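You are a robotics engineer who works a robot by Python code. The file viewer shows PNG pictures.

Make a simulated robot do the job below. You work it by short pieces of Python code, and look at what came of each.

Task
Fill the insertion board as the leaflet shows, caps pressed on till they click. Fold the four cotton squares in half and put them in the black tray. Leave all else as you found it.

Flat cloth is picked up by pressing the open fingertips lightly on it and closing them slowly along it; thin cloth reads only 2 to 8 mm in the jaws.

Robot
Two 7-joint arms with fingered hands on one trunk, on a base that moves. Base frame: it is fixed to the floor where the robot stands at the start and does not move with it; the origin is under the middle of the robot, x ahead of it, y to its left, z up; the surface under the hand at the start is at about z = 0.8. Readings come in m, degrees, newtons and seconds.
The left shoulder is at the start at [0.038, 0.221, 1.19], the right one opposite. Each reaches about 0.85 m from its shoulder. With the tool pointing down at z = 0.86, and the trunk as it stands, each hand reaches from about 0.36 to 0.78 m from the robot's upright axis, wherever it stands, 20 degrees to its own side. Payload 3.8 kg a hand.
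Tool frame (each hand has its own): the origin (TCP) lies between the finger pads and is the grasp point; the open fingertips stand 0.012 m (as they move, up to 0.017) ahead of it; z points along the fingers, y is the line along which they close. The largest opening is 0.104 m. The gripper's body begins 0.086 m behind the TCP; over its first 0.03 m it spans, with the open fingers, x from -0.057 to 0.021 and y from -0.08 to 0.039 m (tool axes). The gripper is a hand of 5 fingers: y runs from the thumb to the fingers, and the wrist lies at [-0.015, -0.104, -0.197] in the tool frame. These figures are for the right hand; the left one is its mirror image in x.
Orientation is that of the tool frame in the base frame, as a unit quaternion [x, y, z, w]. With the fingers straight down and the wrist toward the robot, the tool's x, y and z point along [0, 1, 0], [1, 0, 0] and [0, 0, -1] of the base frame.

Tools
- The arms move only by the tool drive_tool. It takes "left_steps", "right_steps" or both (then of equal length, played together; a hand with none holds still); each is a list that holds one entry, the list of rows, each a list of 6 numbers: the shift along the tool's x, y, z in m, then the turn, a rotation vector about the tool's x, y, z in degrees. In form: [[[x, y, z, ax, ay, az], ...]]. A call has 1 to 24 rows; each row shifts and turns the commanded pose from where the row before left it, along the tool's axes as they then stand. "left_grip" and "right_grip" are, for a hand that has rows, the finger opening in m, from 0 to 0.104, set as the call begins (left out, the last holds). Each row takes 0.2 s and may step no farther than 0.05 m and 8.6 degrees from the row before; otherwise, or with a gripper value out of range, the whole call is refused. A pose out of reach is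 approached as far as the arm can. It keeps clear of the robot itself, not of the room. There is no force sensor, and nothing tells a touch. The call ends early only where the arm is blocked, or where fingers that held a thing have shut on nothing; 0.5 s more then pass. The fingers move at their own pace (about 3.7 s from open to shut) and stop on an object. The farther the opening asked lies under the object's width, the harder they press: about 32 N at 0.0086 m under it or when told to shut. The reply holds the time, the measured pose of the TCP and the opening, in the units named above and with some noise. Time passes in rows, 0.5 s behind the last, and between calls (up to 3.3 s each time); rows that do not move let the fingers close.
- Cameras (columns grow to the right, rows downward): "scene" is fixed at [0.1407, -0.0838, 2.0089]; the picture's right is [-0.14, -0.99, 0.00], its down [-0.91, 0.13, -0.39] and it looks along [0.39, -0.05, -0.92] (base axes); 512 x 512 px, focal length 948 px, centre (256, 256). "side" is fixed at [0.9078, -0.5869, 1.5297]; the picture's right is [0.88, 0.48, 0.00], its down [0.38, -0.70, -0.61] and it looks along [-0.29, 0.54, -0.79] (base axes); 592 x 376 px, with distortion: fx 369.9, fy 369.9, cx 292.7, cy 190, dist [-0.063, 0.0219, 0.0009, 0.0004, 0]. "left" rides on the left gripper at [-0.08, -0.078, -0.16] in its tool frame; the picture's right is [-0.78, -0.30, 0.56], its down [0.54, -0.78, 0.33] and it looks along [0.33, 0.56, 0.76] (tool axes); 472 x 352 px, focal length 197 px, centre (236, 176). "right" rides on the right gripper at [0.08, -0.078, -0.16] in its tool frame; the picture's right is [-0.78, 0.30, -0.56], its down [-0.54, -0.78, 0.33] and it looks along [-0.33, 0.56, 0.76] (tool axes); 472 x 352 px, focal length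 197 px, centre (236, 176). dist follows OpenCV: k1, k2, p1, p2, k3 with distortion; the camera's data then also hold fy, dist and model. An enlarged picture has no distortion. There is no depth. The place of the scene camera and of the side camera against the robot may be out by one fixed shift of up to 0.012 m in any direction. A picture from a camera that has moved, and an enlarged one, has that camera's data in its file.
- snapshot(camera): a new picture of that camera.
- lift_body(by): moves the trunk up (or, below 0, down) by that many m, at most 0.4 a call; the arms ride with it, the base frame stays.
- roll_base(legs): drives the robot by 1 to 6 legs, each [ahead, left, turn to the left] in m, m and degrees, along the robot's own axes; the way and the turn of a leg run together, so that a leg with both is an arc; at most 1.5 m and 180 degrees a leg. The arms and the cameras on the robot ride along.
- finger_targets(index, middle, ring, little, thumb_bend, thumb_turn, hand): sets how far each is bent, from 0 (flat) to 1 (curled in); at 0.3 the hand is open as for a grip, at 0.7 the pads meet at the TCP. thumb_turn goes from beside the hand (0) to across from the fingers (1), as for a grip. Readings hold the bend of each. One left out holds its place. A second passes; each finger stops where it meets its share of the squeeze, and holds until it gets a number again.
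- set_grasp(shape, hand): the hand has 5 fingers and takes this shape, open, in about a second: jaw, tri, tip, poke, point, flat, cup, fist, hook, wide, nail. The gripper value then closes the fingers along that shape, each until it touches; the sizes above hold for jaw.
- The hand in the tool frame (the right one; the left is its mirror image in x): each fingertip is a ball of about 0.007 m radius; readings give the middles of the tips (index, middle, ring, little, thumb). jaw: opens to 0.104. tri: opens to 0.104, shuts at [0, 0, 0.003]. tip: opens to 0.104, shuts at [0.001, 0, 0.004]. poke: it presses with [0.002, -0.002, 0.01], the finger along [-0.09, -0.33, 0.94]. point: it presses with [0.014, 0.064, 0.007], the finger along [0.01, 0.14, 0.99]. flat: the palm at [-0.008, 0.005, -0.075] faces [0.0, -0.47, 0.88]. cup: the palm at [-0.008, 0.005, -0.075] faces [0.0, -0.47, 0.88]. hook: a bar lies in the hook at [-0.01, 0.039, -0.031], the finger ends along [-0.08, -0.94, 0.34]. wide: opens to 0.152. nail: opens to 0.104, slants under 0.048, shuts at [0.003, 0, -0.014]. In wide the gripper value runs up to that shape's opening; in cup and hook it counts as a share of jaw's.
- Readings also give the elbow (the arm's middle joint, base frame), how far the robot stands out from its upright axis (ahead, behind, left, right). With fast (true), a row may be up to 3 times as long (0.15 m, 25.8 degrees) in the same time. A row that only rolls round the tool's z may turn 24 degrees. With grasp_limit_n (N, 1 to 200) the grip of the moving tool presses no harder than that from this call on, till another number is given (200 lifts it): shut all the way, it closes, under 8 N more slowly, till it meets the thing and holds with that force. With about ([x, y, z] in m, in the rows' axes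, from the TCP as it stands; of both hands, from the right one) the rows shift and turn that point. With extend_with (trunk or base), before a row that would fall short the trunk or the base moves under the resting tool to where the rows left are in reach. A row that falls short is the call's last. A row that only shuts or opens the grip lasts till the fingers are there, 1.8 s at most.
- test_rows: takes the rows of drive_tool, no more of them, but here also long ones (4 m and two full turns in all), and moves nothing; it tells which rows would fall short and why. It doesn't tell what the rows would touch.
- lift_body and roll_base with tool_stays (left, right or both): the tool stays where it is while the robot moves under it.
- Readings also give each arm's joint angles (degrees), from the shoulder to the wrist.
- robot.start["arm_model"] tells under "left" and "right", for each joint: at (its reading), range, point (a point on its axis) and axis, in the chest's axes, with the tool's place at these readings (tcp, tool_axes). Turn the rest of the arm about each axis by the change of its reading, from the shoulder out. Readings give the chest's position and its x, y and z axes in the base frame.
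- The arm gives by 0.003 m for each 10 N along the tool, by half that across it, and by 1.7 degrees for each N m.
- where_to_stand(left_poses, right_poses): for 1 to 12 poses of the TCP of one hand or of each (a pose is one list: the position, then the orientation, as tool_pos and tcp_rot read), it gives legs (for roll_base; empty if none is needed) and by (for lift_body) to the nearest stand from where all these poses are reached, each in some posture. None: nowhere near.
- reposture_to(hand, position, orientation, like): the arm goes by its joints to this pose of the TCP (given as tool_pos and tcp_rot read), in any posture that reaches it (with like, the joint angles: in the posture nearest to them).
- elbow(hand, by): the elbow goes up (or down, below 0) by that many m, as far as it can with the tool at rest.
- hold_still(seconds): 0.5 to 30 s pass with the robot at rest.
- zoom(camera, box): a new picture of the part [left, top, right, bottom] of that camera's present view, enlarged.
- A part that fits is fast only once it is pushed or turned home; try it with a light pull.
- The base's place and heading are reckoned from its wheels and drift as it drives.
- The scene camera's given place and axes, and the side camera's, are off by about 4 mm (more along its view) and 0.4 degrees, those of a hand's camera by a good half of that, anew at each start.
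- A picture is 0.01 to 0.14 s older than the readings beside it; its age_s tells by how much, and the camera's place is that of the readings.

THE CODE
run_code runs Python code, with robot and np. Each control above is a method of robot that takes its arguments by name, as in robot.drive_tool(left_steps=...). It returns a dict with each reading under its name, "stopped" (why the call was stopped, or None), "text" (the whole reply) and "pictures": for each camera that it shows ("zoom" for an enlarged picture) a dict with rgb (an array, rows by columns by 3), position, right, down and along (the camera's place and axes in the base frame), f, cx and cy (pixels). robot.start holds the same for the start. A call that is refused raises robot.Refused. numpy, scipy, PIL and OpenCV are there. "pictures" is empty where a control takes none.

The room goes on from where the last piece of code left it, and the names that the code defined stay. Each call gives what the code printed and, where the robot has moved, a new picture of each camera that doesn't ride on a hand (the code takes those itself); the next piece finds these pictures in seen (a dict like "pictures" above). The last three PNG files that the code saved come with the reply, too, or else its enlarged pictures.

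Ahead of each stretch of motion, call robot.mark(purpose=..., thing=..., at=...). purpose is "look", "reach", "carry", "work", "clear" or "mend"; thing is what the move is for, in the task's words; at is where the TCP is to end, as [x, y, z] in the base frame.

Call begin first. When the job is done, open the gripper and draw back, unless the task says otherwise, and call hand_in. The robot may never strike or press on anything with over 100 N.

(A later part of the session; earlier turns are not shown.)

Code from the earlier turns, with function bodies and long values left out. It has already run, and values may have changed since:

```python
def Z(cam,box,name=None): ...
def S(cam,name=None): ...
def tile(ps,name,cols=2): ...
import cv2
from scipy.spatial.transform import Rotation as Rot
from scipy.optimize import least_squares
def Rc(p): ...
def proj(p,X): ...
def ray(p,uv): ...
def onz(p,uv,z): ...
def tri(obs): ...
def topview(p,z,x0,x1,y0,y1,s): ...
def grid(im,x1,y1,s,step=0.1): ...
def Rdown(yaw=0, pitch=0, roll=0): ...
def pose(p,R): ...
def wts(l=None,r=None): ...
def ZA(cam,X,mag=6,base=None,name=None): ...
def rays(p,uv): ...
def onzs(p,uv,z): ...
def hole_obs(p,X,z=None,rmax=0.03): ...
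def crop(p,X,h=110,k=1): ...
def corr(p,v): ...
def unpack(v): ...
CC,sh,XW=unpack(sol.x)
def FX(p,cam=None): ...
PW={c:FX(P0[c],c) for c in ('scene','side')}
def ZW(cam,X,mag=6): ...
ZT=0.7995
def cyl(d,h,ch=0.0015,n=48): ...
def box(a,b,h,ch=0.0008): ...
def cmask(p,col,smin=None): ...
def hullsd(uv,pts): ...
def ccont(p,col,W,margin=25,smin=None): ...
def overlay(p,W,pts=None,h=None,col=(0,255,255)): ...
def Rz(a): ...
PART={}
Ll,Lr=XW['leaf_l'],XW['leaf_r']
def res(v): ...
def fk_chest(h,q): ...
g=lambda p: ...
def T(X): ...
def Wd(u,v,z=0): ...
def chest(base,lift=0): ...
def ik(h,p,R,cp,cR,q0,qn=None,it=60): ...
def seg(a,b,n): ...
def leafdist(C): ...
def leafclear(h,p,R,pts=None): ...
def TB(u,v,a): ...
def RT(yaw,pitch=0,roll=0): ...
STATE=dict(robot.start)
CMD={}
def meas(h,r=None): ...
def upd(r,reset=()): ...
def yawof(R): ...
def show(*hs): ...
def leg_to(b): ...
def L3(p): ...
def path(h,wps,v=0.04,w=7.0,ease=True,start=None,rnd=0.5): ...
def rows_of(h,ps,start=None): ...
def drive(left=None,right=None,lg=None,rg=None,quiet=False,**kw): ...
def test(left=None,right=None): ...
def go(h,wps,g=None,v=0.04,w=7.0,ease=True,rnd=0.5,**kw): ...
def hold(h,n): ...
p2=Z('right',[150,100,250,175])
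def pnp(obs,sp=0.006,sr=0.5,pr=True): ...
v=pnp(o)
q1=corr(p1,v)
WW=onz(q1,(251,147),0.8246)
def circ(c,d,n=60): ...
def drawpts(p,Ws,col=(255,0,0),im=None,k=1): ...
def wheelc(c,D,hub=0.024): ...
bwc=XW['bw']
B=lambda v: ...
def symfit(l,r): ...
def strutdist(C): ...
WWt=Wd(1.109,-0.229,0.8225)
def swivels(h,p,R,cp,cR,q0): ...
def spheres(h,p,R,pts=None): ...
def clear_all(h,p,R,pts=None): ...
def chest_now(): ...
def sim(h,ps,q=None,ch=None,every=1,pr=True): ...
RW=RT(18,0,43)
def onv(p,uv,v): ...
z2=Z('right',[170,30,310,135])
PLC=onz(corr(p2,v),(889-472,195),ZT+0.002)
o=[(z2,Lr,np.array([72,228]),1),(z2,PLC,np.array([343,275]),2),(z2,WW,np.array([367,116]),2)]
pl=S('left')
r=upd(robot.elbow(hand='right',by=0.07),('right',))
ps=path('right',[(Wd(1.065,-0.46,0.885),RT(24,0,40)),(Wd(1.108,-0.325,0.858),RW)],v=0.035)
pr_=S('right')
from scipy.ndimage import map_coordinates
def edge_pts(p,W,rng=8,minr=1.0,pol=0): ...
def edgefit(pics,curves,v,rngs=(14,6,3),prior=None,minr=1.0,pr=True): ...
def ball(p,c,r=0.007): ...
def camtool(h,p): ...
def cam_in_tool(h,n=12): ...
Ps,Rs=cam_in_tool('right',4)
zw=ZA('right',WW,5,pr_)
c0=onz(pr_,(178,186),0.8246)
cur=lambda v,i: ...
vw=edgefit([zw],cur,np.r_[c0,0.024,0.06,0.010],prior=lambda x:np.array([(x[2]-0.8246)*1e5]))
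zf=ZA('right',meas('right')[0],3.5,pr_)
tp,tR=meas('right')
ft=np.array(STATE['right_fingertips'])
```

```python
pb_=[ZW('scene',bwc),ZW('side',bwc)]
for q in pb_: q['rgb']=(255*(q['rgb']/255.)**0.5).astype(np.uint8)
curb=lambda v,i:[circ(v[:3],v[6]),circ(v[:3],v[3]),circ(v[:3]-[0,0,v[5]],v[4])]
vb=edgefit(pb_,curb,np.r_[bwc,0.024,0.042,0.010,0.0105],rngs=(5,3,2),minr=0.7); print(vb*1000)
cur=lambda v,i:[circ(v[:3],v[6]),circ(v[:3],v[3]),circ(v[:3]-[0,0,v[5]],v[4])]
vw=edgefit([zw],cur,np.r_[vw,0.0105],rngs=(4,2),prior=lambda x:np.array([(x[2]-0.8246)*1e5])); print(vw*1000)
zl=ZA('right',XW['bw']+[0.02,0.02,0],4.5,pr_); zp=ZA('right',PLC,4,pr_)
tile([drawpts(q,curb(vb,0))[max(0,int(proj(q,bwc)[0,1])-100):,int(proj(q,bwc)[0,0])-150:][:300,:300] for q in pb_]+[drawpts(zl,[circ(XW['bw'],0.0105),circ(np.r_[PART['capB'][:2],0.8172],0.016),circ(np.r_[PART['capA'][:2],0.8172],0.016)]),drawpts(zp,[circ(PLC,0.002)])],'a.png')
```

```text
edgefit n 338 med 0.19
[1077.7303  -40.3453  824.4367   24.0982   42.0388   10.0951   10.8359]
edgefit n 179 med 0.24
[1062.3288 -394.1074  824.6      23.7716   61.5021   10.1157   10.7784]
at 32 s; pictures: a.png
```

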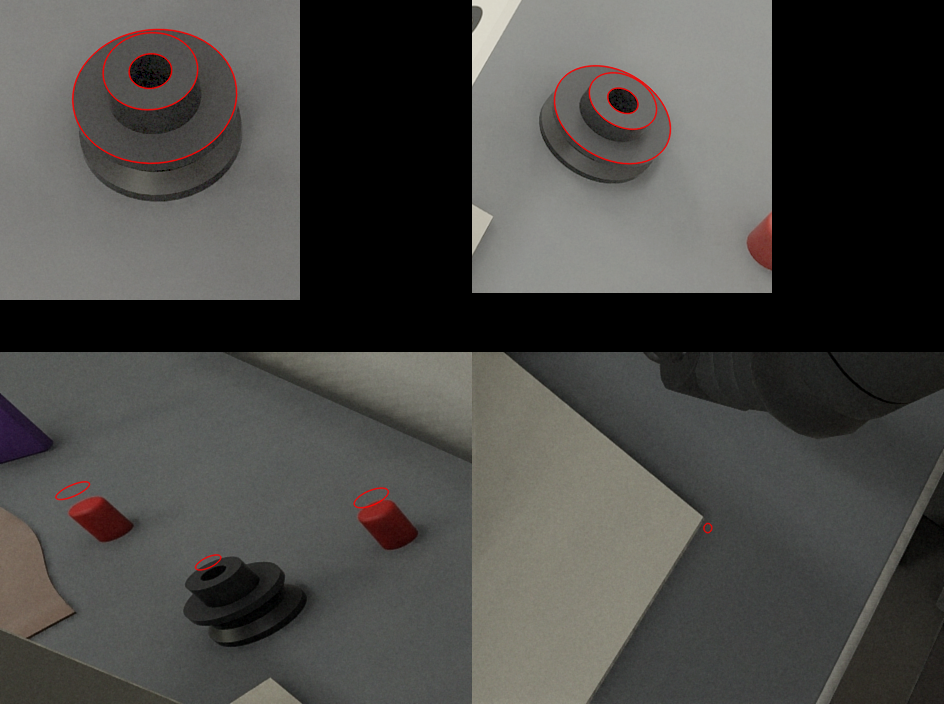

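```python
cw=zw['position']+1.008*(vw[:3]-zw['position']); print(cw)
tipmid=np.array([-0.0004,0,0.003])
G=cw-[0,0,0.003]-RW@tipmid
robot.mark(purpose='reach',thing='white wheel',at=L3(G))
ps=path('right',[(G+[0,0,0.026],RW),(G,RW)],v=0.022,rnd=0.4)
sim('right',ps,every=2)
drive(right=ps,rg=0.04); print(T(STATE['right_elbow']),STATE['right_fingertips'])
pr_=S('right'); zw=ZA('right',cw,4,pr_)
tp,tR=meas('right'); ft=np.array(STATE['right_fingertips'])
tile([pr_,drawpts(zw,[circ(cw,0.024),circ(cw-[0,0,0.01],0.062)]+[ball(zw,tp+tR@ft[i]) for i in(0,4)])],'a.png')
```

```text
[ 1.063  -0.3928  0.823 ]
0 [ 1.108 -0.313  0.857] e 0.000 leaf 0.033(0) strut 0.091(11) wall 0.037 low 0.043 [-23.  69.  62.  45. 110. -65.  -8.] elb [ 0.72 -0.48  0.98]
2 [ 1.11  -0.272  0.853] e 0.000 leaf 0.027(0) strut 0.060(11) wall 0.036 low 0.039 [-21.  70.  55.  49. 112. -60.  -4.] elb [ 0.73 -0.48  0.98]
4 [ 1.112 -0.231  0.849] e 0.000 leaf 0.031(0) strut 0.043(11) wall 0.034 low 0.035 [-18.  73.  47.  51. 114. -54.  -1.] elb [ 0.73 -0.47  0.99]
6 [ 1.112 -0.223  0.822] e 0.000 leaf 0.027(23) strut 0.036(0) wall 0.034 low 0.008 [-13.  73.  38.  49. 118. -51.  -4.] elb [ 0.74 -0.46  0.98]
right pos [ 1.0622 -0.3927  0.8243] T [ 1.1106 -0.2214  0.8243] yaw 9.2 z [-0.105  0.67  -0.735] cmd-meas mm [ 1.1 -1.9 -1.9] deg [ 0.2  0.3 -0.2] open 0.039 q [-14.1, 72.5, 39.0, 50.2, 117.3, -51.3, -3.5]
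t 33.6 base [0.1894, -0.3596, 57.6] chest [0.2138, -0.3237, 1.0662] [0.1336, 0.2112, 0.9683] [-0.146, 0.311]
[ 0.7357 -0.4634  0.9839] [[-0.0005, 0.0267, 0.004], [-0.0088, -0.0043, -0.0472], [-0.025, -0.0068, -0.0547], [-0.0356, -0.0077, -0.0625], [0.0015, -0.0283, 0.0025]]
at 34 s; pictures: scene, side, a.png
```

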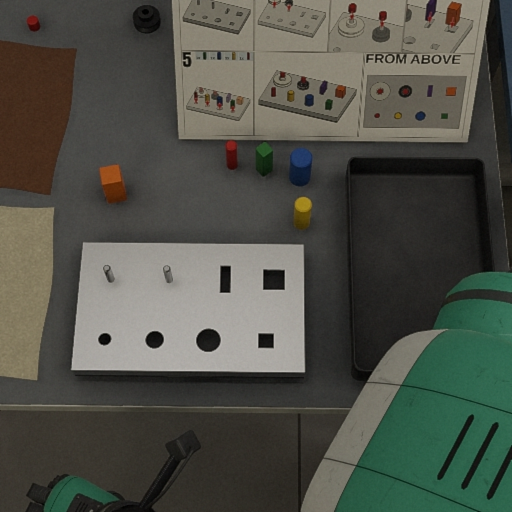

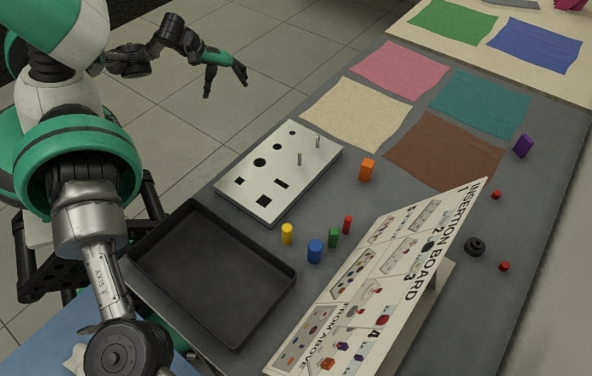

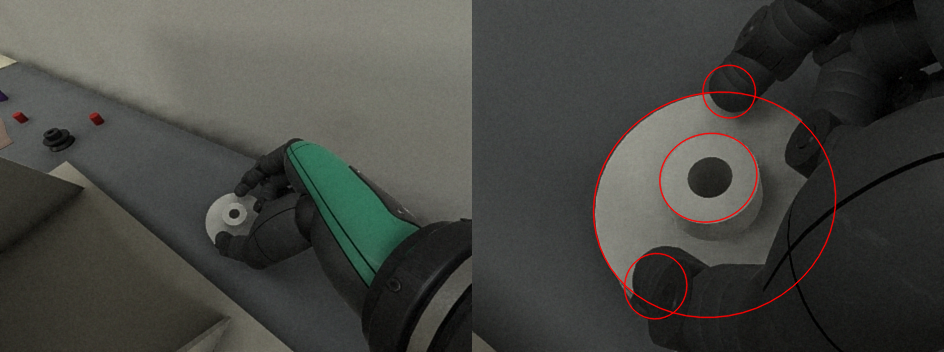

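```python
robot.mark(purpose='reach',thing='white wheel',at=L3(G))
drive(right=hold('right',4),rg=0.0,grasp_limit_n=16); print(STATE['right_fingertips'])
def wheel_curves(D):
    def f(v,i):
        R=Rot.from_rotvec([v[3]*10,v[4]*10,0]).as_matrix()
        return [(circ([0,0,z],d))@R.T+v[:3] for z,d in((0,0.0108),(0,0.024),(-0.010,D))]
    return f
pr_=S('right'); zw=ZA('right',cw,4,pr_)
vw=edgefit([zw],wheel_curves(0.062),np.r_[cw,0,0],rngs=(8,4,2)); print(vw[:3],np.degrees(vw[3:]*10))
tp,tR=meas('right'); ft=np.array(STATE['right_fingertips']); print([tp+tR@ft[i]-vw[:3] for i in(0,4)])
tile([zw,drawpts(zw,wheel_curves(0.062)(vw,0)+[ball(zw,tp+tR@ft[i]) for i in(0,4)])],'a.png')
```

```text
right pos [ 1.0622 -0.3929  0.8236] T [ 1.1106 -0.2216  0.8236] yaw 9.3 z [-0.105  0.671 -0.734] cmd-meas mm [ 1.1 -1.7 -1.2] deg [ 0.2  0.4 -0.3] open 0.0162 q [-14.2, 72.4, 39.1, 50.3, 117.2, -51.3, -3.5]
t 35.9 base [0.1894, -0.3596, 57.6] chest [0.214, -0.3236, 1.0661] [0.1337, 0.2113, 0.9682] [-0.146, 0.311]
[[0.0015, 0.0153, 0.0039], [-0.0086, -0.0036, -0.0583], [-0.0235, -0.0053, -0.0643], [-0.0364, -0.0059, -0.0702], [0.002, -0.0172, 0.0035]]
edgefit n 144 med 0.23
[ 1.0626 -0.3942  0.8246] [-0.7692  0.0399]
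[array([ 0.0141,  0.0074, -0.0027]), array([-0.018 ,  0.0023, -0.0023])]
at 36 s; pictures: scene, side, a.png
```

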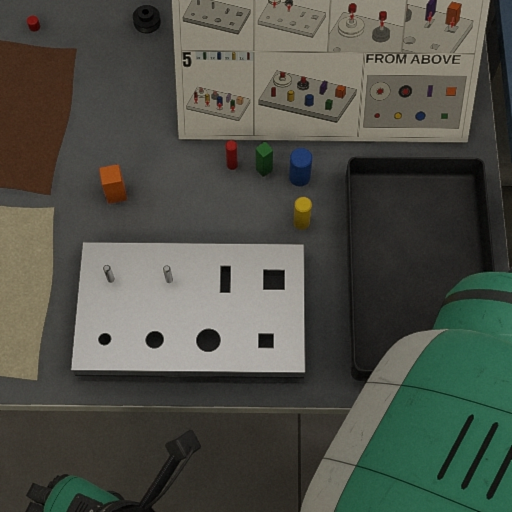

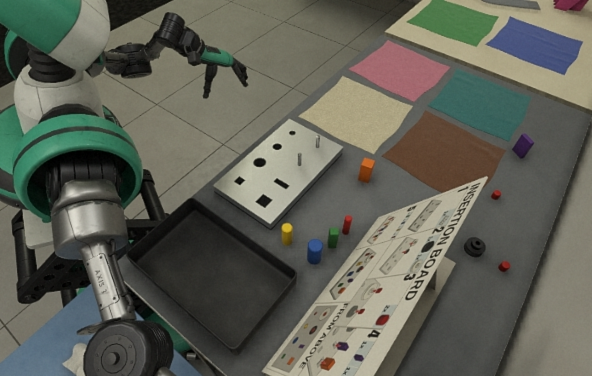

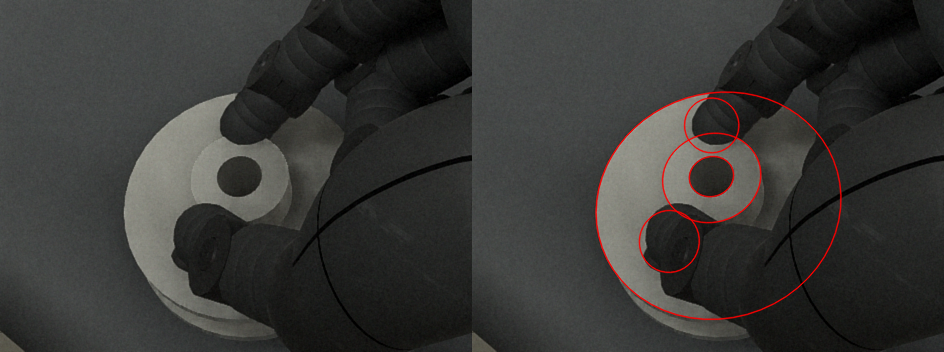

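```python
def incam(p,X): return Rc(p)@(np.array(X)-p['position'])
def fromcam(p,c): return p['position']+Rc(p).T@c
def wheel_in_hand(h,cc,nc,D,mag=4,name='a.png'):
    ph=S(h); c=fromcam(ph,cc); n=Rc(ph).T@nc; z=ZA(h,c,mag,ph)
    if D<0.05: z['rgb']=(255*(z['rgb']/255.)**0.5).astype(np.uint8)
    v=edgefit([z],wheel_curves(D),np.r_[c,-n[1]/10,n[0]/10],rngs=(10,4,2),minr=0.8)
    n=Rot.from_rotvec([v[3]*10,v[4]*10,0]).apply([0,0,1.])
    print('wheel',v[:3],'normal',n.round(3),'shift in cam mm',((incam(z,v[:3])-cc)*1000).round(1))
    tile([ph,drawpts(z,wheel_curves(D)(v,0))],name)
    return incam(z,v[:3]),Rc(z)@n,v[:3],n,ph
wc=incam(zw,vw[:3]); wn=Rc(zw)@np.array([0,0,1.])
robot.mark(purpose='carry',thing='white wheel',at=L3(Wd(1.105,-0.31,0.856)))
ps=path('right',[(G+[0,0,0.028],RW),(Wd(1.108,-0.31,0.856),RW)],v=0.02,rnd=0.4)
drive(right=ps)
wc,wn,wp,wnw,ph=wheel_in_hand('right',wc,wn,0.062)
```

```text
STOPPED: stopped in row 7 (right hand): the held thing left the tool; the commanded pose is now the measured one
time: 38.0
left_tool_pos: [0.3263, 0.0859, 0.8791]
left_tcp_rot: [0.277, 0.961, 0.002, -0.003]
left_opening: 0.1038
left_shape: jaw
left_bend: [0.3, 0.3, 0.3, 0.3, 0.3, 0.97]
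left_fingertips: [[-0.0064, 0.0572, 0.0027], [0.0113, 0.0588, 0.0043], [0.0271, 0.06, -0.0001], [0.0424, 0.0574, -0.0193], [0.0004, -0.0588, 0.0019]]
left_joint angles: [53.1, 38.2, -35.9, 138.7, 33.5, -111.7, 55.4]
left_elbow: [-0.0029, 0.0591, 0.8838]
right_tool_pos: [1.0453, -0.4787, 0.8566]
right_tcp_rot: [0.602, 0.71, 0.238, -0.277]
right_opening: 0.0006
right_shape: tip
right_bend: [0.68, 0.93, 0.95, 0.96, 0.7, 1.0]
right pos [ 1.0453 -0.4787  0.8566] T [ 1.1074 -0.309   0.8566] yaw 9.3 z [-0.107  0.672 -0.733] cmd-meas mm [0. 0. 0.] deg [0. 0. 0.] open 0.0006 q [-23.6, 69.0, 61.6, 46.2, 110.6, -64.4, -7.9]
t 38.0 base [0.1893, -0.3596, 57.6] chest [0.2142, -0.3237, 1.0663] [0.1339, 0.2111, 0.9683] [-0.145, 0.311]
edgefit n 107 med 0.64
wheel [ 1.0464 -0.4804  0.8562] normal [-0.019 -0.021  1.   ] shift in cam mm [0.6 0.4 1.1]
at 38 s; pictures: scene, side, a.png
```

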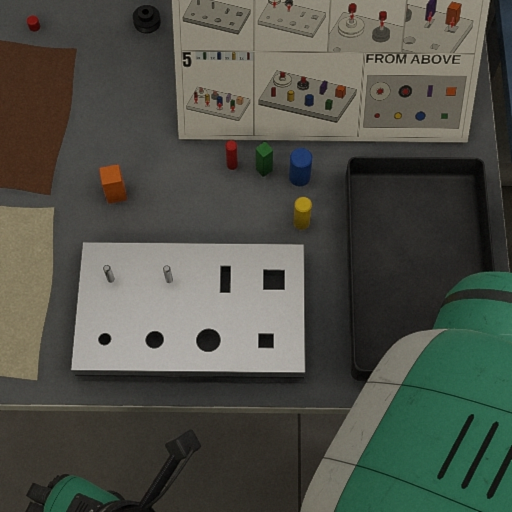

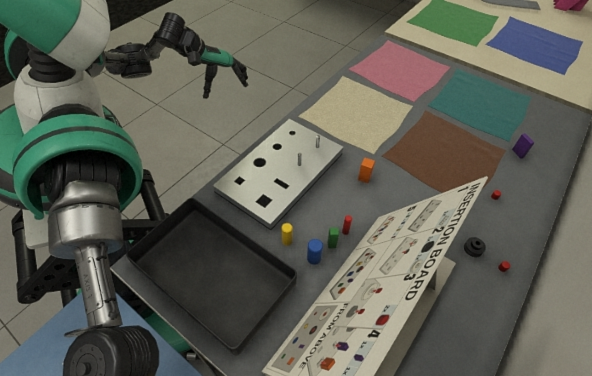

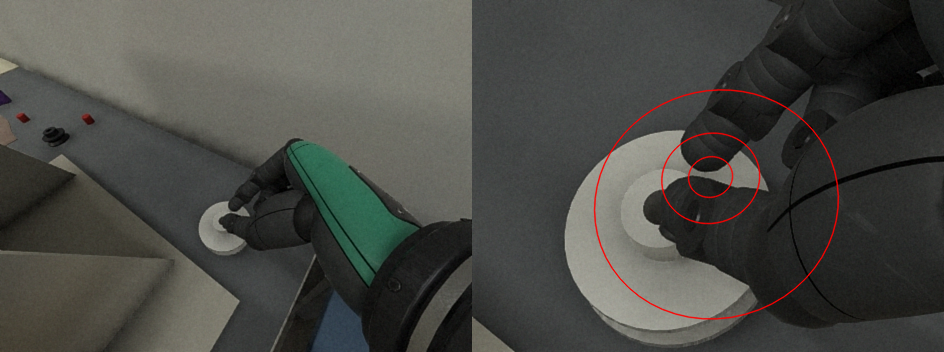

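```python
def lying_wheel(ph,h,uv,D,z0,name='a.png',mag=4):
    c=onz(ph,uv,z0); z=ZA(h,c,mag,ph)
    if D<0.05: z['rgb']=(255*(z['rgb']/255.)**0.5).astype(np.uint8)
    cf=lambda v,i:wheel_curves(D)(np.r_[v,0,0],0)
    v=edgefit([z],cf,c,rngs=(12,5,2),minr=1.5)
    tile([z,drawpts(z,cf(v,0))],name); print('wheel',v,T(v)); return v
zw=ZA('right',fromcam(ph,wc),4,ph)
uv=proj(ph,onz(zw,(661-472,208),0.823))[0]
cw=lying_wheel(ph,'right',uv,0.062,0.823)
qr=np.array(STATE['right_joint angles'])
for yaw,roll in ((25,20),(30,15),(40,10),(50,10),(50,5),(60,0),(45,0)):
    R=RT(yaw,0,roll); g=np.r_[cw[:2],0.811]
    for dz in (0,0.03):
        q,e,pts=ik('right',g+[0,0,dz],R,*chest_now(),qr)
        print(yaw,roll,dz,'e %.3f'%e,clear_all('right',g+[0,0,dz],R,pts),np.round(q))
```

```text
edgefit n 134 med 0.25
wheel [ 1.0456 -0.4609  0.8238] [ 1.1049 -0.2914  0.8238]
25 20 0 e 0.000 leaf 0.023(0) strut 0.022(0) wall 0.039 low 0.019 [-32.  71.  57.  57.  98. -56.  -7.]
25 20 0.03 e 0.000 leaf 0.008(0) strut 0.025(0) wall 0.039 low 0.049 [-35.  72.  64.  59.  96. -59.  -5.]
30 15 0 e 0.000 leaf 0.018(0) strut 0.013(0) wall 0.037 low 0.023 [-32.  72.  57.  57.  97. -57. -12.]
30 15 0.03 e 0.000 leaf 0.003(0) strut 0.016(0) wall 0.037 low 0.053 [-35.  73.  63.  58.  95. -61. -10.]
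40 10 0 e 0.000 leaf 0.014(0) strut 0.012(0) wall 0.034 low 0.028 [-29.  75.  53.  53. 100. -60. -24.]
40 10 0.03 e 0.000 leaf -0.001(0) strut 0.015(0) wall 0.034 low 0.058 [-31.  76.  60.  54.  97. -64. -22.]
50 10 0 e 0.000 leaf 0.017(0) strut 0.028(0) wall 0.030 low 0.028 [-19.  81.  38.  42. 113. -64. -41.]
50 10 0.03 e 0.000 leaf 0.002(0) strut 0.031(0) wall 0.030 low 0.058 [-22.  81.  48.  43. 108. -68. -39.]
50 5 0 e 0.000 leaf 0.010(0) strut 0.017(0) wall 0.034 low 0.031 [-25.  77.  49.  50. 102. -62. -37.]
50 5 0.03 e 0.000 leaf -0.005(0) strut 0.018(0) wall 0.034 low 0.061 [-28.  78.  56.  51.  99. -66. -35.]
60 0 0 e 0.000 leaf 0.006(0) strut 0.027(0) wall 0.037 low 0.031 [-23.  78.  47.  49. 104. -64. -49.]
60 0 0.03 e 0.000 leaf -0.009(0) strut 0.027(0) wall 0.037 low 0.061 [-25.  79.  54.  50. 101. -68. -47.]
45 0 0 e 0.000 leaf 0.003(0) strut -0.001(0) wall 0.037 low 0.031 [-34.  73.  58.  61.  91. -57. -25.]
45 0 0.03 e 0.000 leaf -0.012(0) strut -0.001(0) wall 0.037 low 0.061 [-35.  74.  64.  62.  89. -62. -24.]
at 38 s; pictures: a.png
```

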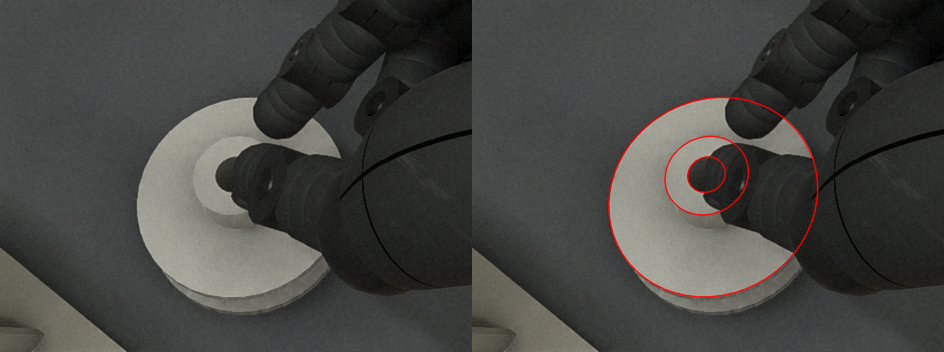

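```python
X,e=tri([(PW['scene'],(305,291)),(PW['side'],(176,52))]); print(e, Rdown(11.2).T@(X-[0.5256,-0.0675,0.9991]))
lp,lR=meas('left'); cb=lp+lR@np.array([-0.084,-0.085,-0.169])
za=ZW('scene',cb,5); zb_=ZW('side',cb,5)
pl=S('left')
tile([drawpts(q,[ball(q,cb,0.022),ball(q,pl['position'],0.002)]) for q in(za,zb_)],'a.png')
```

```text
[0.0011139973423711887, 0.0011139973423710745] [-0.0881 -0.0859 -0.1726]
at 38 s; pictures: a.png
```

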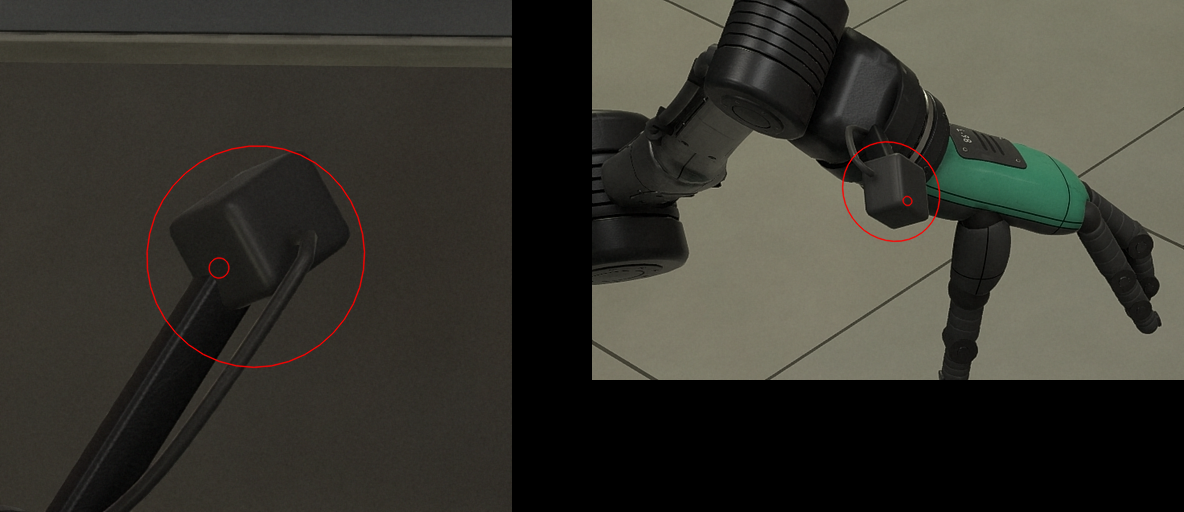

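```python
def spheres(h,p,R,pts=None):
    s=1 if h=='right' else -1
    L=[([0.086,-0.086,-0.171],0.02),([0.04,-0.078,-0.16],0.012),([-0.015,-0.104,-0.197],0.05),([-0.015,-0.07,-0.153],0.04),([-0.015,-0.04,-0.115],0.033),([0,0,-0.09],0.022),([-0.035,0,-0.09],0.022),([0.005,0.025,-0.07],0.016),([-0.042,0.02,-0.07],0.016),([0.006,0.055,-0.03],0.011),([-0.043,0.03,-0.035],0.011),([0,-0.045,-0.05],0.016)]
    C=[p+R@(np.array(c)*[s,1,1]) for c,r in L]; r=[r for c,r in L]
    if pts is not None:
        C+=list(seg(pts[3],pts[5],16)); r+=list(np.linspace(0.04,0.026,16)); C+=list(seg(pts[1],pts[3],6)); r+=[0.05]*6
    return np.array(C),np.array(r)
o=[(zl,XW['bw'],np.array([213,572-352]),1),(zl,np.r_[PART['capB'][:2],0.817],np.array([377,509-352]),2),(zl,np.r_[PART['capA'][:2],0.817],np.array([87,505-352]),2),(zl,XW['brown_fr'],np.array([75,612-352]),2),(zl,np.array([1.0501,-0.096,0.8015]),np.array([271,679-352]),3),(zp,PLC,np.array([703-472,517-352]),3)]
v3=pnp(o,0.01,1.0)
for yaw,roll in ((35,18),(45,15),(50,15),(50,18),(55,13)):
    R=RT(yaw,0,roll); g=np.r_[cw[:2],0.812]
    for d in ([0,0,0],[0,0,0.018],Wd(0,-0.02,0.03)):
        q,e,pts=ik('right',g+d,R,*chest_now(),qr)
        print(yaw,roll,'e %.3f'%e,clear_all('right',g+d+v3[:3],R,pts+v3[:3]),np.round(q))
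```

```text
pnp [-2.4 -5.8 -4.3] [ 1.04 -0.27 -0.24] res [ 1.4  0.2 -0.8 -0.6 -1.4  0.4 -0.1 -0.1 -0.5 -0.5 -0.3  0.3]
35 18 e 0.000 leaf 0.015(0) strut 0.039(0) wall 0.034 low 0.017 [-25.  75.  50.  48. 105. -61. -22.]
35 18 e 0.000 leaf 0.006(0) strut 0.040(0) wall 0.034 low 0.035 [-27.  76.  54.  49. 103. -63. -21.]
35 18 e 0.000 leaf 0.000(0) strut 0.060(0) wall 0.034 low 0.047 [-29.  75.  60.  48. 101. -66. -22.]
45 15 e 0.000 leaf 0.015(0) strut 0.046(0) wall 0.030 low 0.020 [-16.  81.  35.  39. 116. -65. -37.]
45 15 e 0.000 leaf 0.006(0) strut 0.047(0) wall 0.030 low 0.038 [-20.  81.  42.  40. 113. -67. -35.]
45 15 e 0.000 leaf 0.000(0) strut 0.067(0) wall 0.030 low 0.050 [-22.  81.  49.  39. 109. -70. -37.]
50 15 e 0.000 leaf 0.018(0) strut 0.054(0) wall 0.028 low 0.020 [ 20.  84.  -6.  30. 125. -69. -47.]
50 15 e 0.000 leaf 0.009(0) strut 0.055(0) wall 0.028 low 0.038 [-17.  91.  16.  31. 141. -67. -48.]
50 15 e 0.000 leaf 0.004(0) strut 0.075(0) wall 0.028 low 0.050 [-17.  89.  26.  29. 132. -71. -48.]
50 18 e 0.000 leaf 0.023(21) strut 0.062(0) wall 0.026 low 0.017 [ 64.  77. -21.  12. 100. -78. -52.]
50 18 e 0.000 leaf 0.015(0) strut 0.064(0) wall 0.026 low 0.035 [-64.  97.  46.  19. 162. -72. -54.]
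50 18 e 0.001 leaf 0.011(0) strut 0.083(0) wall 0.026 low 0.047 [-64.  97.  47.  15. 162. -75. -55.]
55 13 e 0.000 leaf 0.018(0) strut 0.057(0) wall 0.028 low 0.022 [ 44.  80. -14.  23. 110. -75. -53.]
55 13 e 0.000 leaf 0.009(0) strut 0.058(0) wall 0.028 low 0.040 [-40.  97.  20.  25. 162. -69. -58.]
55 13 e 0.000 leaf 0.005(0) strut 0.078(0) wall 0.028 low 0.052 [-38.  97.  19.  22. 162. -72. -60.]
at 38 s; pictures: none, as the robot has not moved
```

```python
robot.mark(purpose='mend',thing='white wheel',at=L3(np.r_[cw[:2],0.81]))
r=upd(robot.set_grasp(shape='tri',hand='right')); print(r['right_bend'],r['right_fingertips'],r['right_opening'])
ft=np.array(r['right_fingertips'])
RW2=RT(44,0,16)
mid=np.array([(ft[0,0]+ft[1,0])/4+0.0,0,0.003])
lowest=min((RW2@f)[2] for f in ft[[0,1,4]]); print([(RW2@f)[2] for f in ft])
G=np.r_[cw[:2]-(RW2@mid)[:2],0.7988+0.007-lowest-0.0035]; print(G)
ps=path('right',[(G+Wd(0,-0.008,0.016),RT(30,0,30)),(G+[0,0,0.006],RW2),(G,RW2)],v=0.012,w=5.5)
q=np.array(STATE['right_joint angles'])
for p_,R_ in ps:
    q,e,pts=ik('right',p_,R_,*chest_now(),q); print(T(p_).round(3),'e %.3f'%e,clear_all('right',p_+v3[:3]*[1,1,0],R_,pts),np.round(q))
test(right=ps)
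```

```text
[0.34, 0.35, 0.95, 0.96, 0.34, 0.98] [[0.0073, 0.0532, 0.0052], [-0.0083, 0.0519, 0.004], [-0.0246, -0.007, -0.0562], [-0.0356, -0.0076, -0.0617], [0.0002, -0.0568, 0.0013]] 0.0945
[np.float64(-0.0029864081214151647), np.float64(-0.006132836837034368), np.float64(0.04724222835863534), np.float64(0.049497156772309106), np.float64(-0.0011945127335564146)]
[ 1.046  -0.4614  0.8084]
[ 1.107 -0.307  0.851] e 0.000 leaf 0.030(0) strut 0.090(11) wall 0.032 low 0.039 [-23.  70.  60.  45. 111. -65. -10.]
[ 1.106 -0.305  0.842] e 0.000 leaf 0.026(0) strut 0.086(11) wall 0.033 low 0.034 [-21.  72.  56.  43. 112. -65. -15.]
[ 1.106 -0.302  0.834] e 0.000 leaf 0.023(0) strut 0.084(11) wall 0.034 low 0.029 [-20.  74.  51.  41. 113. -66. -19.]
[ 1.106 -0.3    0.827] e 0.000 leaf 0.021(0) strut 0.081(0) wall 0.032 low 0.026 [-18.  76.  47.  39. 114. -66. -23.]
[ 1.105 -0.298  0.822] e 0.000 leaf 0.020(0) strut 0.072(0) wall 0.031 low 0.024 [-17.  78.  43.  38. 115. -66. -26.]
[ 1.105 -0.296  0.819] e 0.000 leaf 0.018(0) strut 0.064(0) wall 0.030 low 0.025 [-16.  79.  40.  38. 115. -66. -30.]
[ 1.105 -0.294  0.817] e 0.000 leaf 0.016(0) strut 0.056(0) wall 0.029 low 0.025 [-16.  80.  37.  38. 116. -65. -33.]
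[ 1.105 -0.292  0.813] e 0.000 leaf 0.014(0) strut 0.048(0) wall 0.029 low 0.024 [-15.  81.  34.  39. 116. -65. -36.]
[ 1.105 -0.292  0.808] e 0.000 leaf 0.016(0) strut 0.048(0) wall 0.029 low 0.020 [-14.  81.  32.  38. 118. -64. -37.]
every row is in reach
right fingertips at the last pose, as now bent (base frame): [[1.087, -0.422, 0.807], [1.097, -0.435, 0.802], [1.063, -0.498, 0.856], [1.069, -0.508, 0.858], [0.997, -0.495, 0.807]]
at 39 s; pictures: scene, side
```

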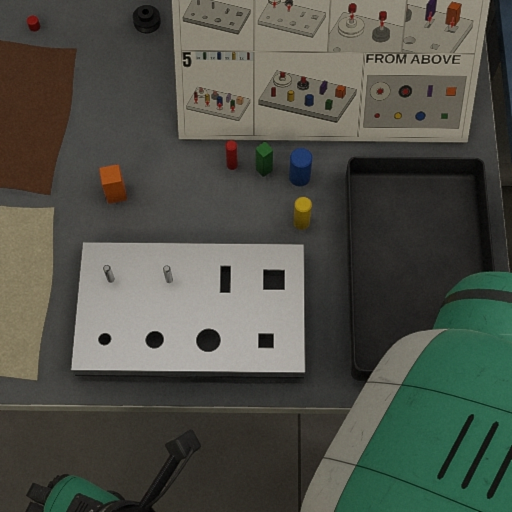

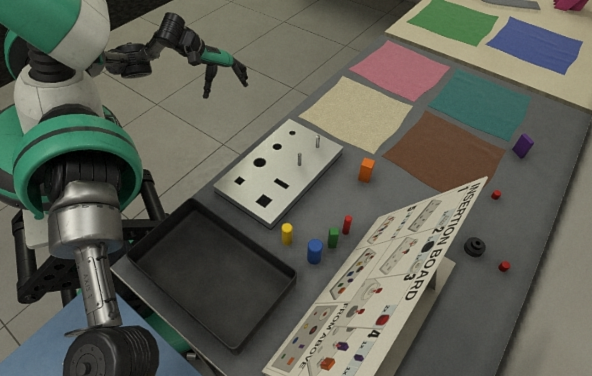

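```python
drive(right=ps,rg=0.082); print(STATE['right_fingertips'])
ph=S('right'); zw=ZA('right',cw,3,ph)
cf=lambda v,i:wheel_curves(0.062)(np.r_[v,0,0],0)
cw2=edgefit([zw],cf,cw,rngs=(10,4,2)); print(cw2)
tp,tR=meas('right'); ft=np.array(STATE['right_fingertips']); print([tp+tR@ft[i]-cw2 for i in(0,1,4)], tR.T@(cw2-[0,0,0.017]-tp))
tile([ph,drawpts(zw,cf(cw2,0)+[ball(zw,tp+tR@ft[i]) for i in(0,1,4)])],'a.png')
```

```text
right pos [ 1.046  -0.4614  0.8123] T [ 1.1054 -0.2918  0.8123] yaw 34.8 z [-0.152  0.231 -0.961] cmd-meas mm [-0.   0.  -3.9] deg [-0.3  0.3  0.1] open 0.0813 q [-12.6, 80.6, 33.4, 38.6, 114.9, -64.9, -36.5]
t 41.3 base [0.1893, -0.3597, 57.6] chest [0.213, -0.324, 1.0665] [0.1327, 0.2106, 0.9685] [-0.145, 0.311]
[[0.0087, 0.0481, 0.0046], [-0.0088, 0.0473, 0.0035], [-0.0246, -0.007, -0.0562], [-0.0373, -0.0083, -0.0621], [0.0007, -0.0489, 0.003]]
edgefit n 171 med 0.24
[ 1.0461 -0.4611  0.8269]
[array([ 0.0339,  0.0351, -0.0163]), array([ 0.043 ,  0.0207, -0.0201]), array([-0.0411, -0.0269, -0.0177])] [-0.0005  0.0002  0.0023]
at 41 s; pictures: scene, side, a.png
```

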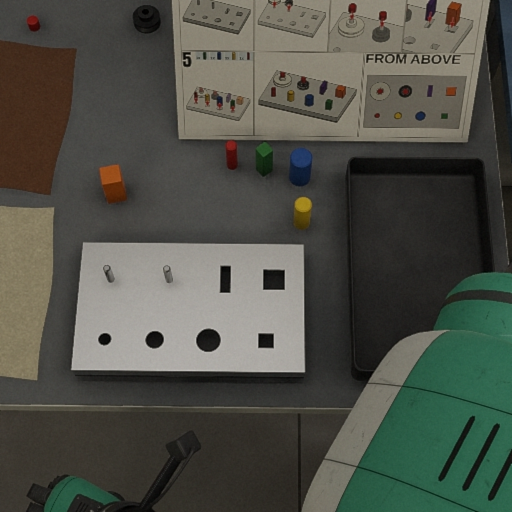

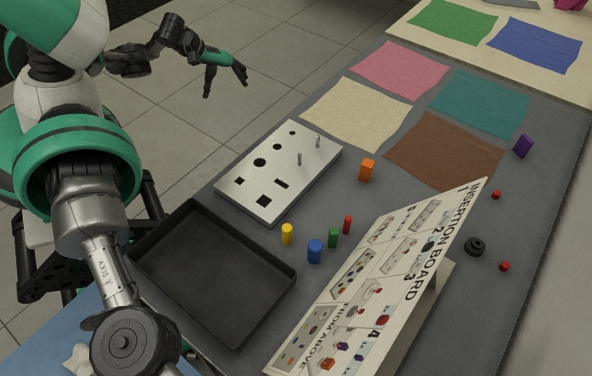

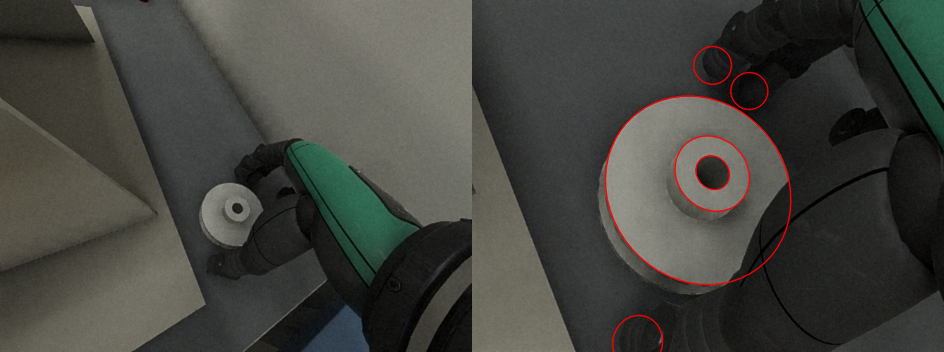

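```python
p0,R0=CMD['right']
drive(right=[(p0+[0,0,0.002],R0)]*5,rg=0.0,grasp_limit_n=22); print(STATE['right_fingertips'])
wc=incam(zw,cw2); wn=Rc(zw)@np.array([0,0,1.])
wc,wn,wp,wnw,ph=wheel_in_hand('right',wc,wn,0.062,mag=3)
tp,tR=meas('right'); ft=np.array(STATE['right_fingertips']); print([tp+tR@ft[i]-wp for i in(0,1,4)])
```

```text
right pos [ 1.0473 -0.4611  0.8124] T [ 1.1066 -0.2913  0.8124] yaw 35.0 z [-0.153  0.225 -0.962] cmd-meas mm [-1.3 -0.3 -2. ] deg [ 0.1  0.3 -0. ] open 0.0633 q [-12.2, 81.1, 32.5, 38.2, 115.3, -65.0, -36.8]
t 42.8 base [0.1893, -0.3596, 57.6] chest [0.214, -0.3235, 1.0664] [0.1336, 0.2112, 0.9683] [-0.145, 0.311]
[[0.0081, 0.0354, 0.0038], [-0.0078, 0.0433, 0.0039], [-0.0246, -0.007, -0.0562], [-0.0373, -0.0083, -0.0621], [-0.0005, -0.0397, 0.003]]
edgefit n 173 med 0.05
wheel [ 1.046  -0.4612  0.8269] normal [-0.003  0.011  1.   ] shift in cam mm [-0.9  0.7 -0.7]
[array([ 0.0253,  0.0277, -0.0159]), array([ 0.0405,  0.0197, -0.0203]), array([-0.0314, -0.0224, -0.0177])]
at 43 s; pictures: scene, side, a.png
```

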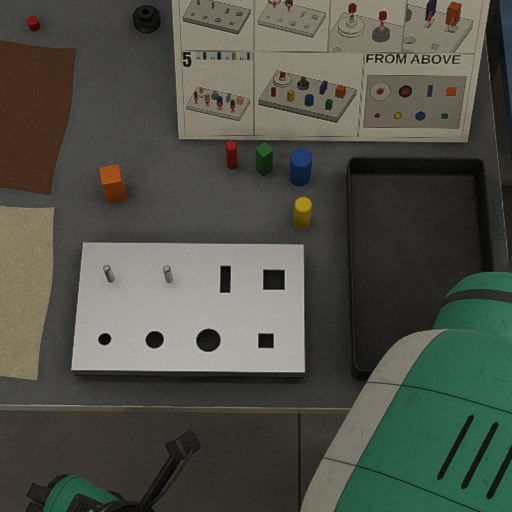

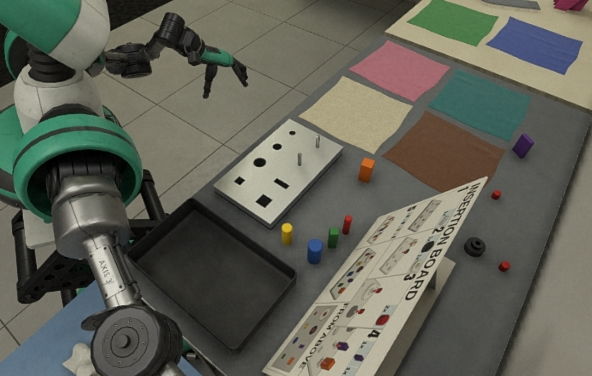

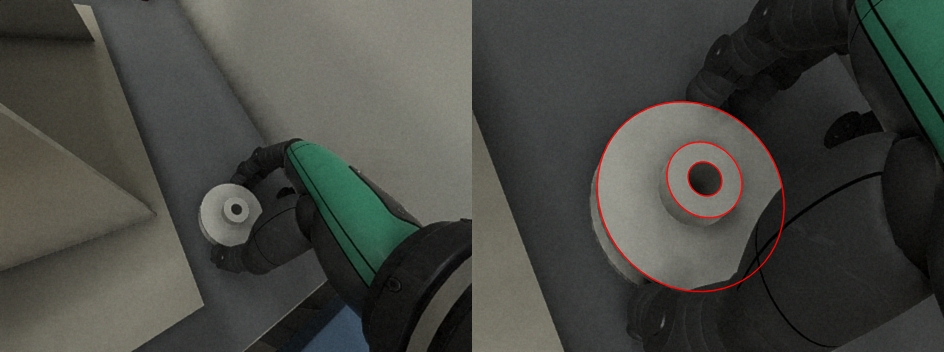

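```python
p0,R0=CMD['right']
robot.mark(purpose='carry',thing='white wheel',at=L3(Wd(1.10,-0.365,0.828)))
ps=[(p0+[0,0,z],R0) for z in(0.002,0.004,0.005,0.006,0.010)]
ps+=path('right',[(p0+Wd(0,-0.01,0.015),R0),(Wd(1.10,-0.365,0.828),RT(40,0,16))],v=0.02,start=ps[-1])
q=np.array(STATE['right_joint angles'])
for p_,R_ in ps[4:]:
    q,e,pts=ik('right',p_,R_,*chest_now(),q); print(T(p_).round(3),'e %.3f'%e,clear_all('right',p_+v3[:3]*[1,1,0],R_,pts),np.round(q))
t=test(right=ps)
if t.startswith('every'):
    drive(right=ps); print(STATE['right_fingertips'])
    wc,wn,wp,wnw,ph=wheel_in_hand('right',wc,wn,0.062,mag=3)
    tp,tR=meas('right'); ft=np.array(STATE['right_fingertips']); print([tp+tR@ft[i]-wp for i in(0,1,4)])
```

```text
[ 1.105 -0.292  0.82 ] e 0.000 leaf 0.010(0) strut 0.049(0) wall 0.029 low 0.032 [-14.  81.  36.  39. 113. -66. -36.]
[ 1.105 -0.302  0.825] e 0.000 leaf 0.008(0) strut 0.058(0) wall 0.029 low 0.036 [-15.  80.  40.  38. 111. -68. -36.]
[ 1.104 -0.32   0.826] e 0.000 leaf 0.006(0) strut 0.074(0) wall 0.031 low 0.037 [-17.  78.  48.  39. 106. -70. -36.]
[ 1.102 -0.338  0.827] e 0.000 leaf 0.012(0) strut 0.090(0) wall 0.034 low 0.038 [-20.  76.  54.  40. 102. -71. -36.]
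[ 1.101 -0.357  0.828] e 0.000 leaf 0.023(0) strut 0.106(0) wall 0.036 low 0.039 [-22.  74.  59.  40.  99. -73. -36.]
[ 1.1   -0.365  0.828] e 0.000 leaf 0.029(0) strut 0.113(0) wall 0.037 low 0.039 [-23.  74.  61.  40.  98. -73. -36.]
every row is in reach
right fingertips at the last pose, as now bent (base frame): [[1.054, -0.507, 0.827], [1.069, -0.516, 0.822], [1.043, -0.57, 0.875], [1.049, -0.582, 0.878], [0.994, -0.553, 0.826]]
right pos [ 1.0288 -0.5334  0.8278] T [ 1.0997 -0.3656  0.8278] yaw 31.1 z [-0.145  0.239 -0.96 ] cmd-meas mm [0.4 0.5 0.2] deg [-0.2 -0.2 -0.1] open 0.0489 q [-21.1, 73.5, 61.4, 39.4, 97.0, -73.9, -36.1]
t 45.3 base [0.1893, -0.3596, 57.7] chest [0.2144, -0.3237, 1.0664] [0.134, 0.2111, 0.9682] [-0.145, 0.311]
[[0.0095, 0.0323, 0.0035], [-0.0093, 0.0325, 0.0043], [-0.024, -0.0052, -0.0649], [-0.0375, -0.0068, -0.0698], [-0.0013, -0.0366, 0.0029]]
edgefit n 167 med 0.03
wheel [ 1.0271 -0.5328  0.8399] normal [-0.033  0.079  0.996] shift in cam mm [-1.5  0.9  1.8]
[array([ 0.0242,  0.0247, -0.0128]), array([ 0.0336,  0.0095, -0.0188]), array([-0.0294, -0.0199, -0.0152])]
at 45 s; pictures: scene, side, a.png
```

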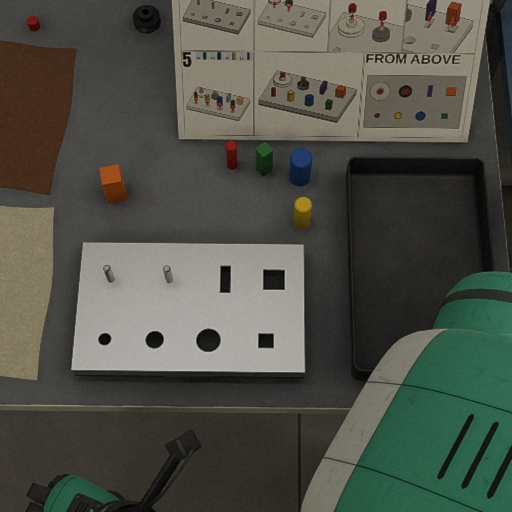

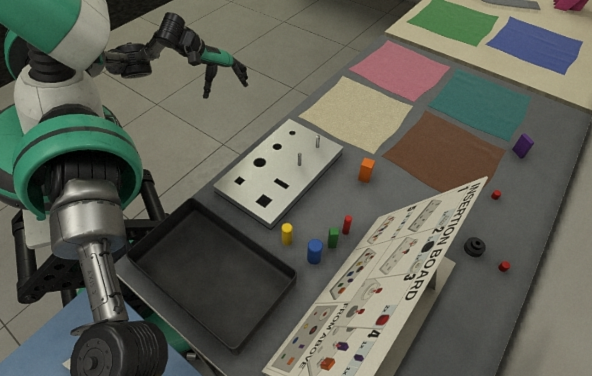

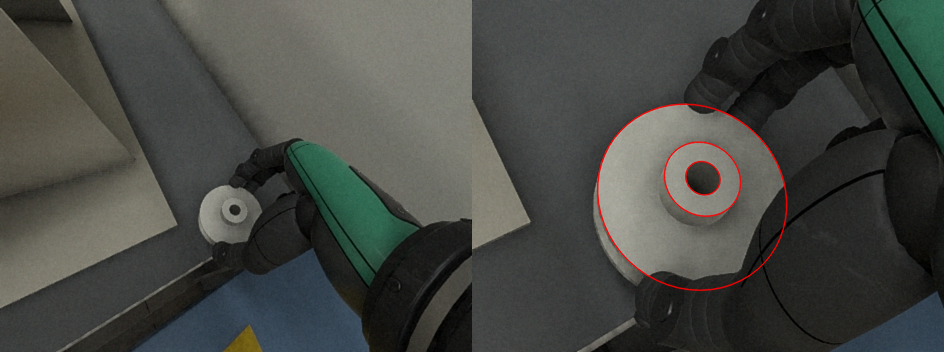

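```python
wc,wn,wp,wnw,ph=wheel_in_hand('right',wc,wn,0.062,mag=3)
r=upd(robot.hold_still(seconds=1.5)); print(r['time'],r['right_opening'],r['right_fingertips'])
wc,wn,wp,wnw,ph=wheel_in_hand('right',wc,wn,0.062,mag=3)
```

```text
edgefit n 167 med 0.05
wheel [ 1.027  -0.5328  0.8401] normal [-0.032  0.083  0.996] shift in cam mm [ 0.  -0.1 -0.2]
46.8 0.0495 [[0.0076, 0.0314, 0.004], [-0.0093, 0.0325, 0.0043], [-0.024, -0.0052, -0.0649], [-0.0375, -0.0068, -0.0698], [0.0006, -0.0368, 0.0028]]
edgefit n 166 med 0.03
wheel [ 1.0272 -0.5328  0.8406] normal [-0.015  0.055  0.998] shift in cam mm [ 0.3  0.1 -0.3]
at 47 s; pictures: scene, side, a.png
```

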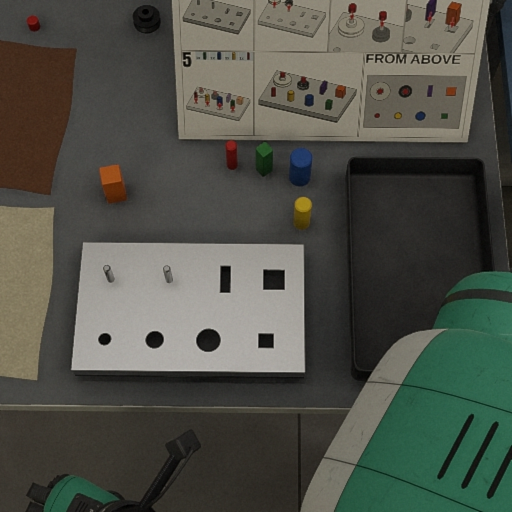

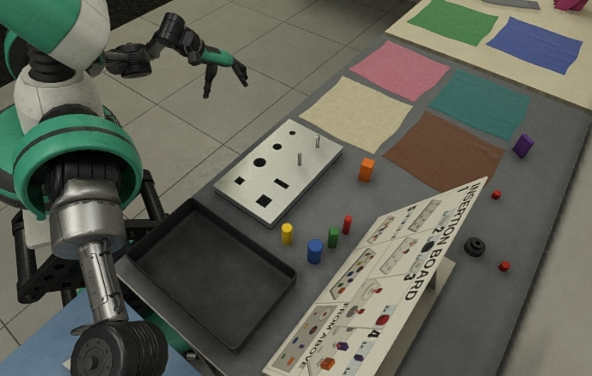

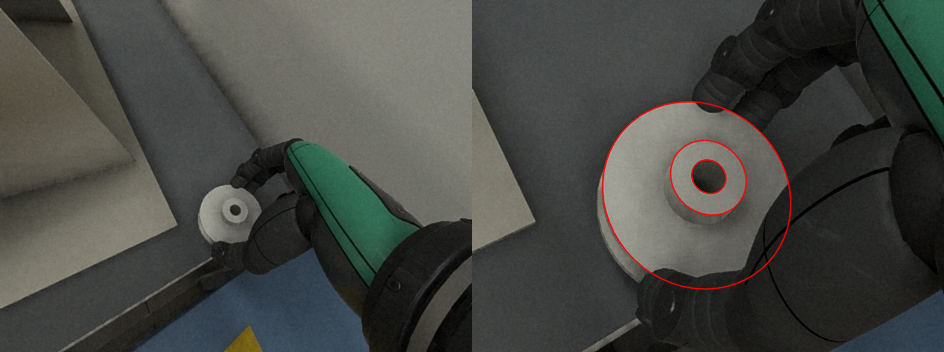

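```python
tp,tR=meas('right'); print('wheel in tool',tR.T@(wp-tp),tR.T@wnw)
wt=tR.T@(wp-tp); nt=tR.T@wnw
def level(R,nt):
    n=R@nt; ax=np.cross(n,[0,0,1.]); a=np.arcsin(np.linalg.norm(ax))
    return Rot.from_rotvec(ax/(np.linalg.norm(ax)+1e-12)*a).as_matrix()@R
RP=level(RT(72,0,16),nt)
H1=XW['pin1']+[0,0,0.025+0.016]-RP@wt
ps=path('right',[(Wd(1.06,-0.45,0.845),RT(38,0,16)),(Wd(0.85,-0.46,0.89),RT(40,0,16)),(Wd(0.80,-0.25,0.925),RT(52,0,16)),(Wd(0.72,0.02,0.92),RT(66,0,17)),(H1,RP)],v=0.045)
print(len(ps)); sim('right',ps,every=2); t=test(right=ps[:24])
```

```text
wheel in tool [ 0.0046 -0.0014 -0.0117] [ 0.3309  0.0148 -0.9435]
22
0 [ 1.089 -0.389  0.833] e 0.000 leaf 0.042(0) strut 0.123(9) wall 0.047 low 0.044 [-25.  69.  71.  44.  92. -77. -35.] elb [ 0.72 -0.49  0.99]
2 [ 1.032 -0.449  0.851] e 0.000 leaf 0.107(0) strut 0.147(9) wall 0.104 low 0.062 [-34.  55.  88.  62.  87. -85. -31.] elb [ 0.67 -0.54  0.96]
4 [ 0.945 -0.455  0.87 ] e 0.000 leaf 0.081(9) strut 0.145(9) wall 0.190 low 0.078 [-37.  39.  95.  88.  88. -90. -22.] elb [ 0.6  -0.57  0.93]
6 [ 0.864 -0.435  0.89 ] e 0.000 leaf 0.037(9) strut 0.124(9) wall 0.271 low 0.056 [-37.  27.  99. 108.  91. -95. -15.] elb [ 0.55 -0.58  0.91]
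8 [ 0.826 -0.358  0.907] e 0.000 leaf 0.032(10) strut 0.072(9) wall 0.306 low 0.051 [-36.  27.  95. 122.  92. -94.  -5.] elb [ 0.55 -0.58  0.9 ]
10 [ 0.805 -0.273  0.919] e 0.000 leaf 0.050(10) strut 0.058(10) wall 0.325 low 0.060 [-35.  35.  88. 129.  91. -90.   6.] elb [ 0.59 -0.57  0.91]
12 [ 0.781 -0.188  0.923] e 0.000 leaf 0.072(10) strut 0.106(8) wall 0.347 low 0.081 [-34.  46.  79. 133.  88. -84.  17.] elb [ 0.64 -0.55  0.93]
14 [ 0.756 -0.102  0.922] e 0.000 leaf 0.093(10) strut 0.130(10) wall 0.371 low 0.118 [-33.  61.  68. 132.  85. -76.  28.] elb [ 0.69 -0.52  0.97]
16 [ 0.729 -0.018  0.92 ] e 0.000 leaf 0.115(10) strut 0.121(10) wall 0.396 low 0.130 [-32.  79.  59. 126.  84. -64.  37.] elb [ 0.74 -0.46  1.03]
18 [0.69  0.061 0.912] e 0.000 leaf 0.145(10) strut 0.172(10) wall 0.387 low 0.122 [-35. 100.  53. 119.  86. -51.  46.] elb [ 0.77 -0.39  1.09]
20 [0.64  0.133 0.9  ] e 0.000 leaf 0.194(33) strut 0.202(33) wall 0.392 low 0.109 [-41. 118.  53. 111.  87. -40.  54.] elb [ 0.76 -0.31  1.13]
21 [0.628 0.149 0.897] e 0.000 leaf 0.200(33) strut 0.206(33) wall 0.396 low 0.106 [-42. 122.  54. 109.  87. -39.  55.] elb [ 0.76 -0.29  1.14]
every row is in reach
right fingertips at the last pose, as now bent (base frame): [[0.65, 0.081, 0.898], [0.664, 0.074, 0.892], [0.681, 0.023, 0.951], [0.692, 0.016, 0.952], [0.626, 0.016, 0.895]]
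at 47 s; pictures: scene, side
```

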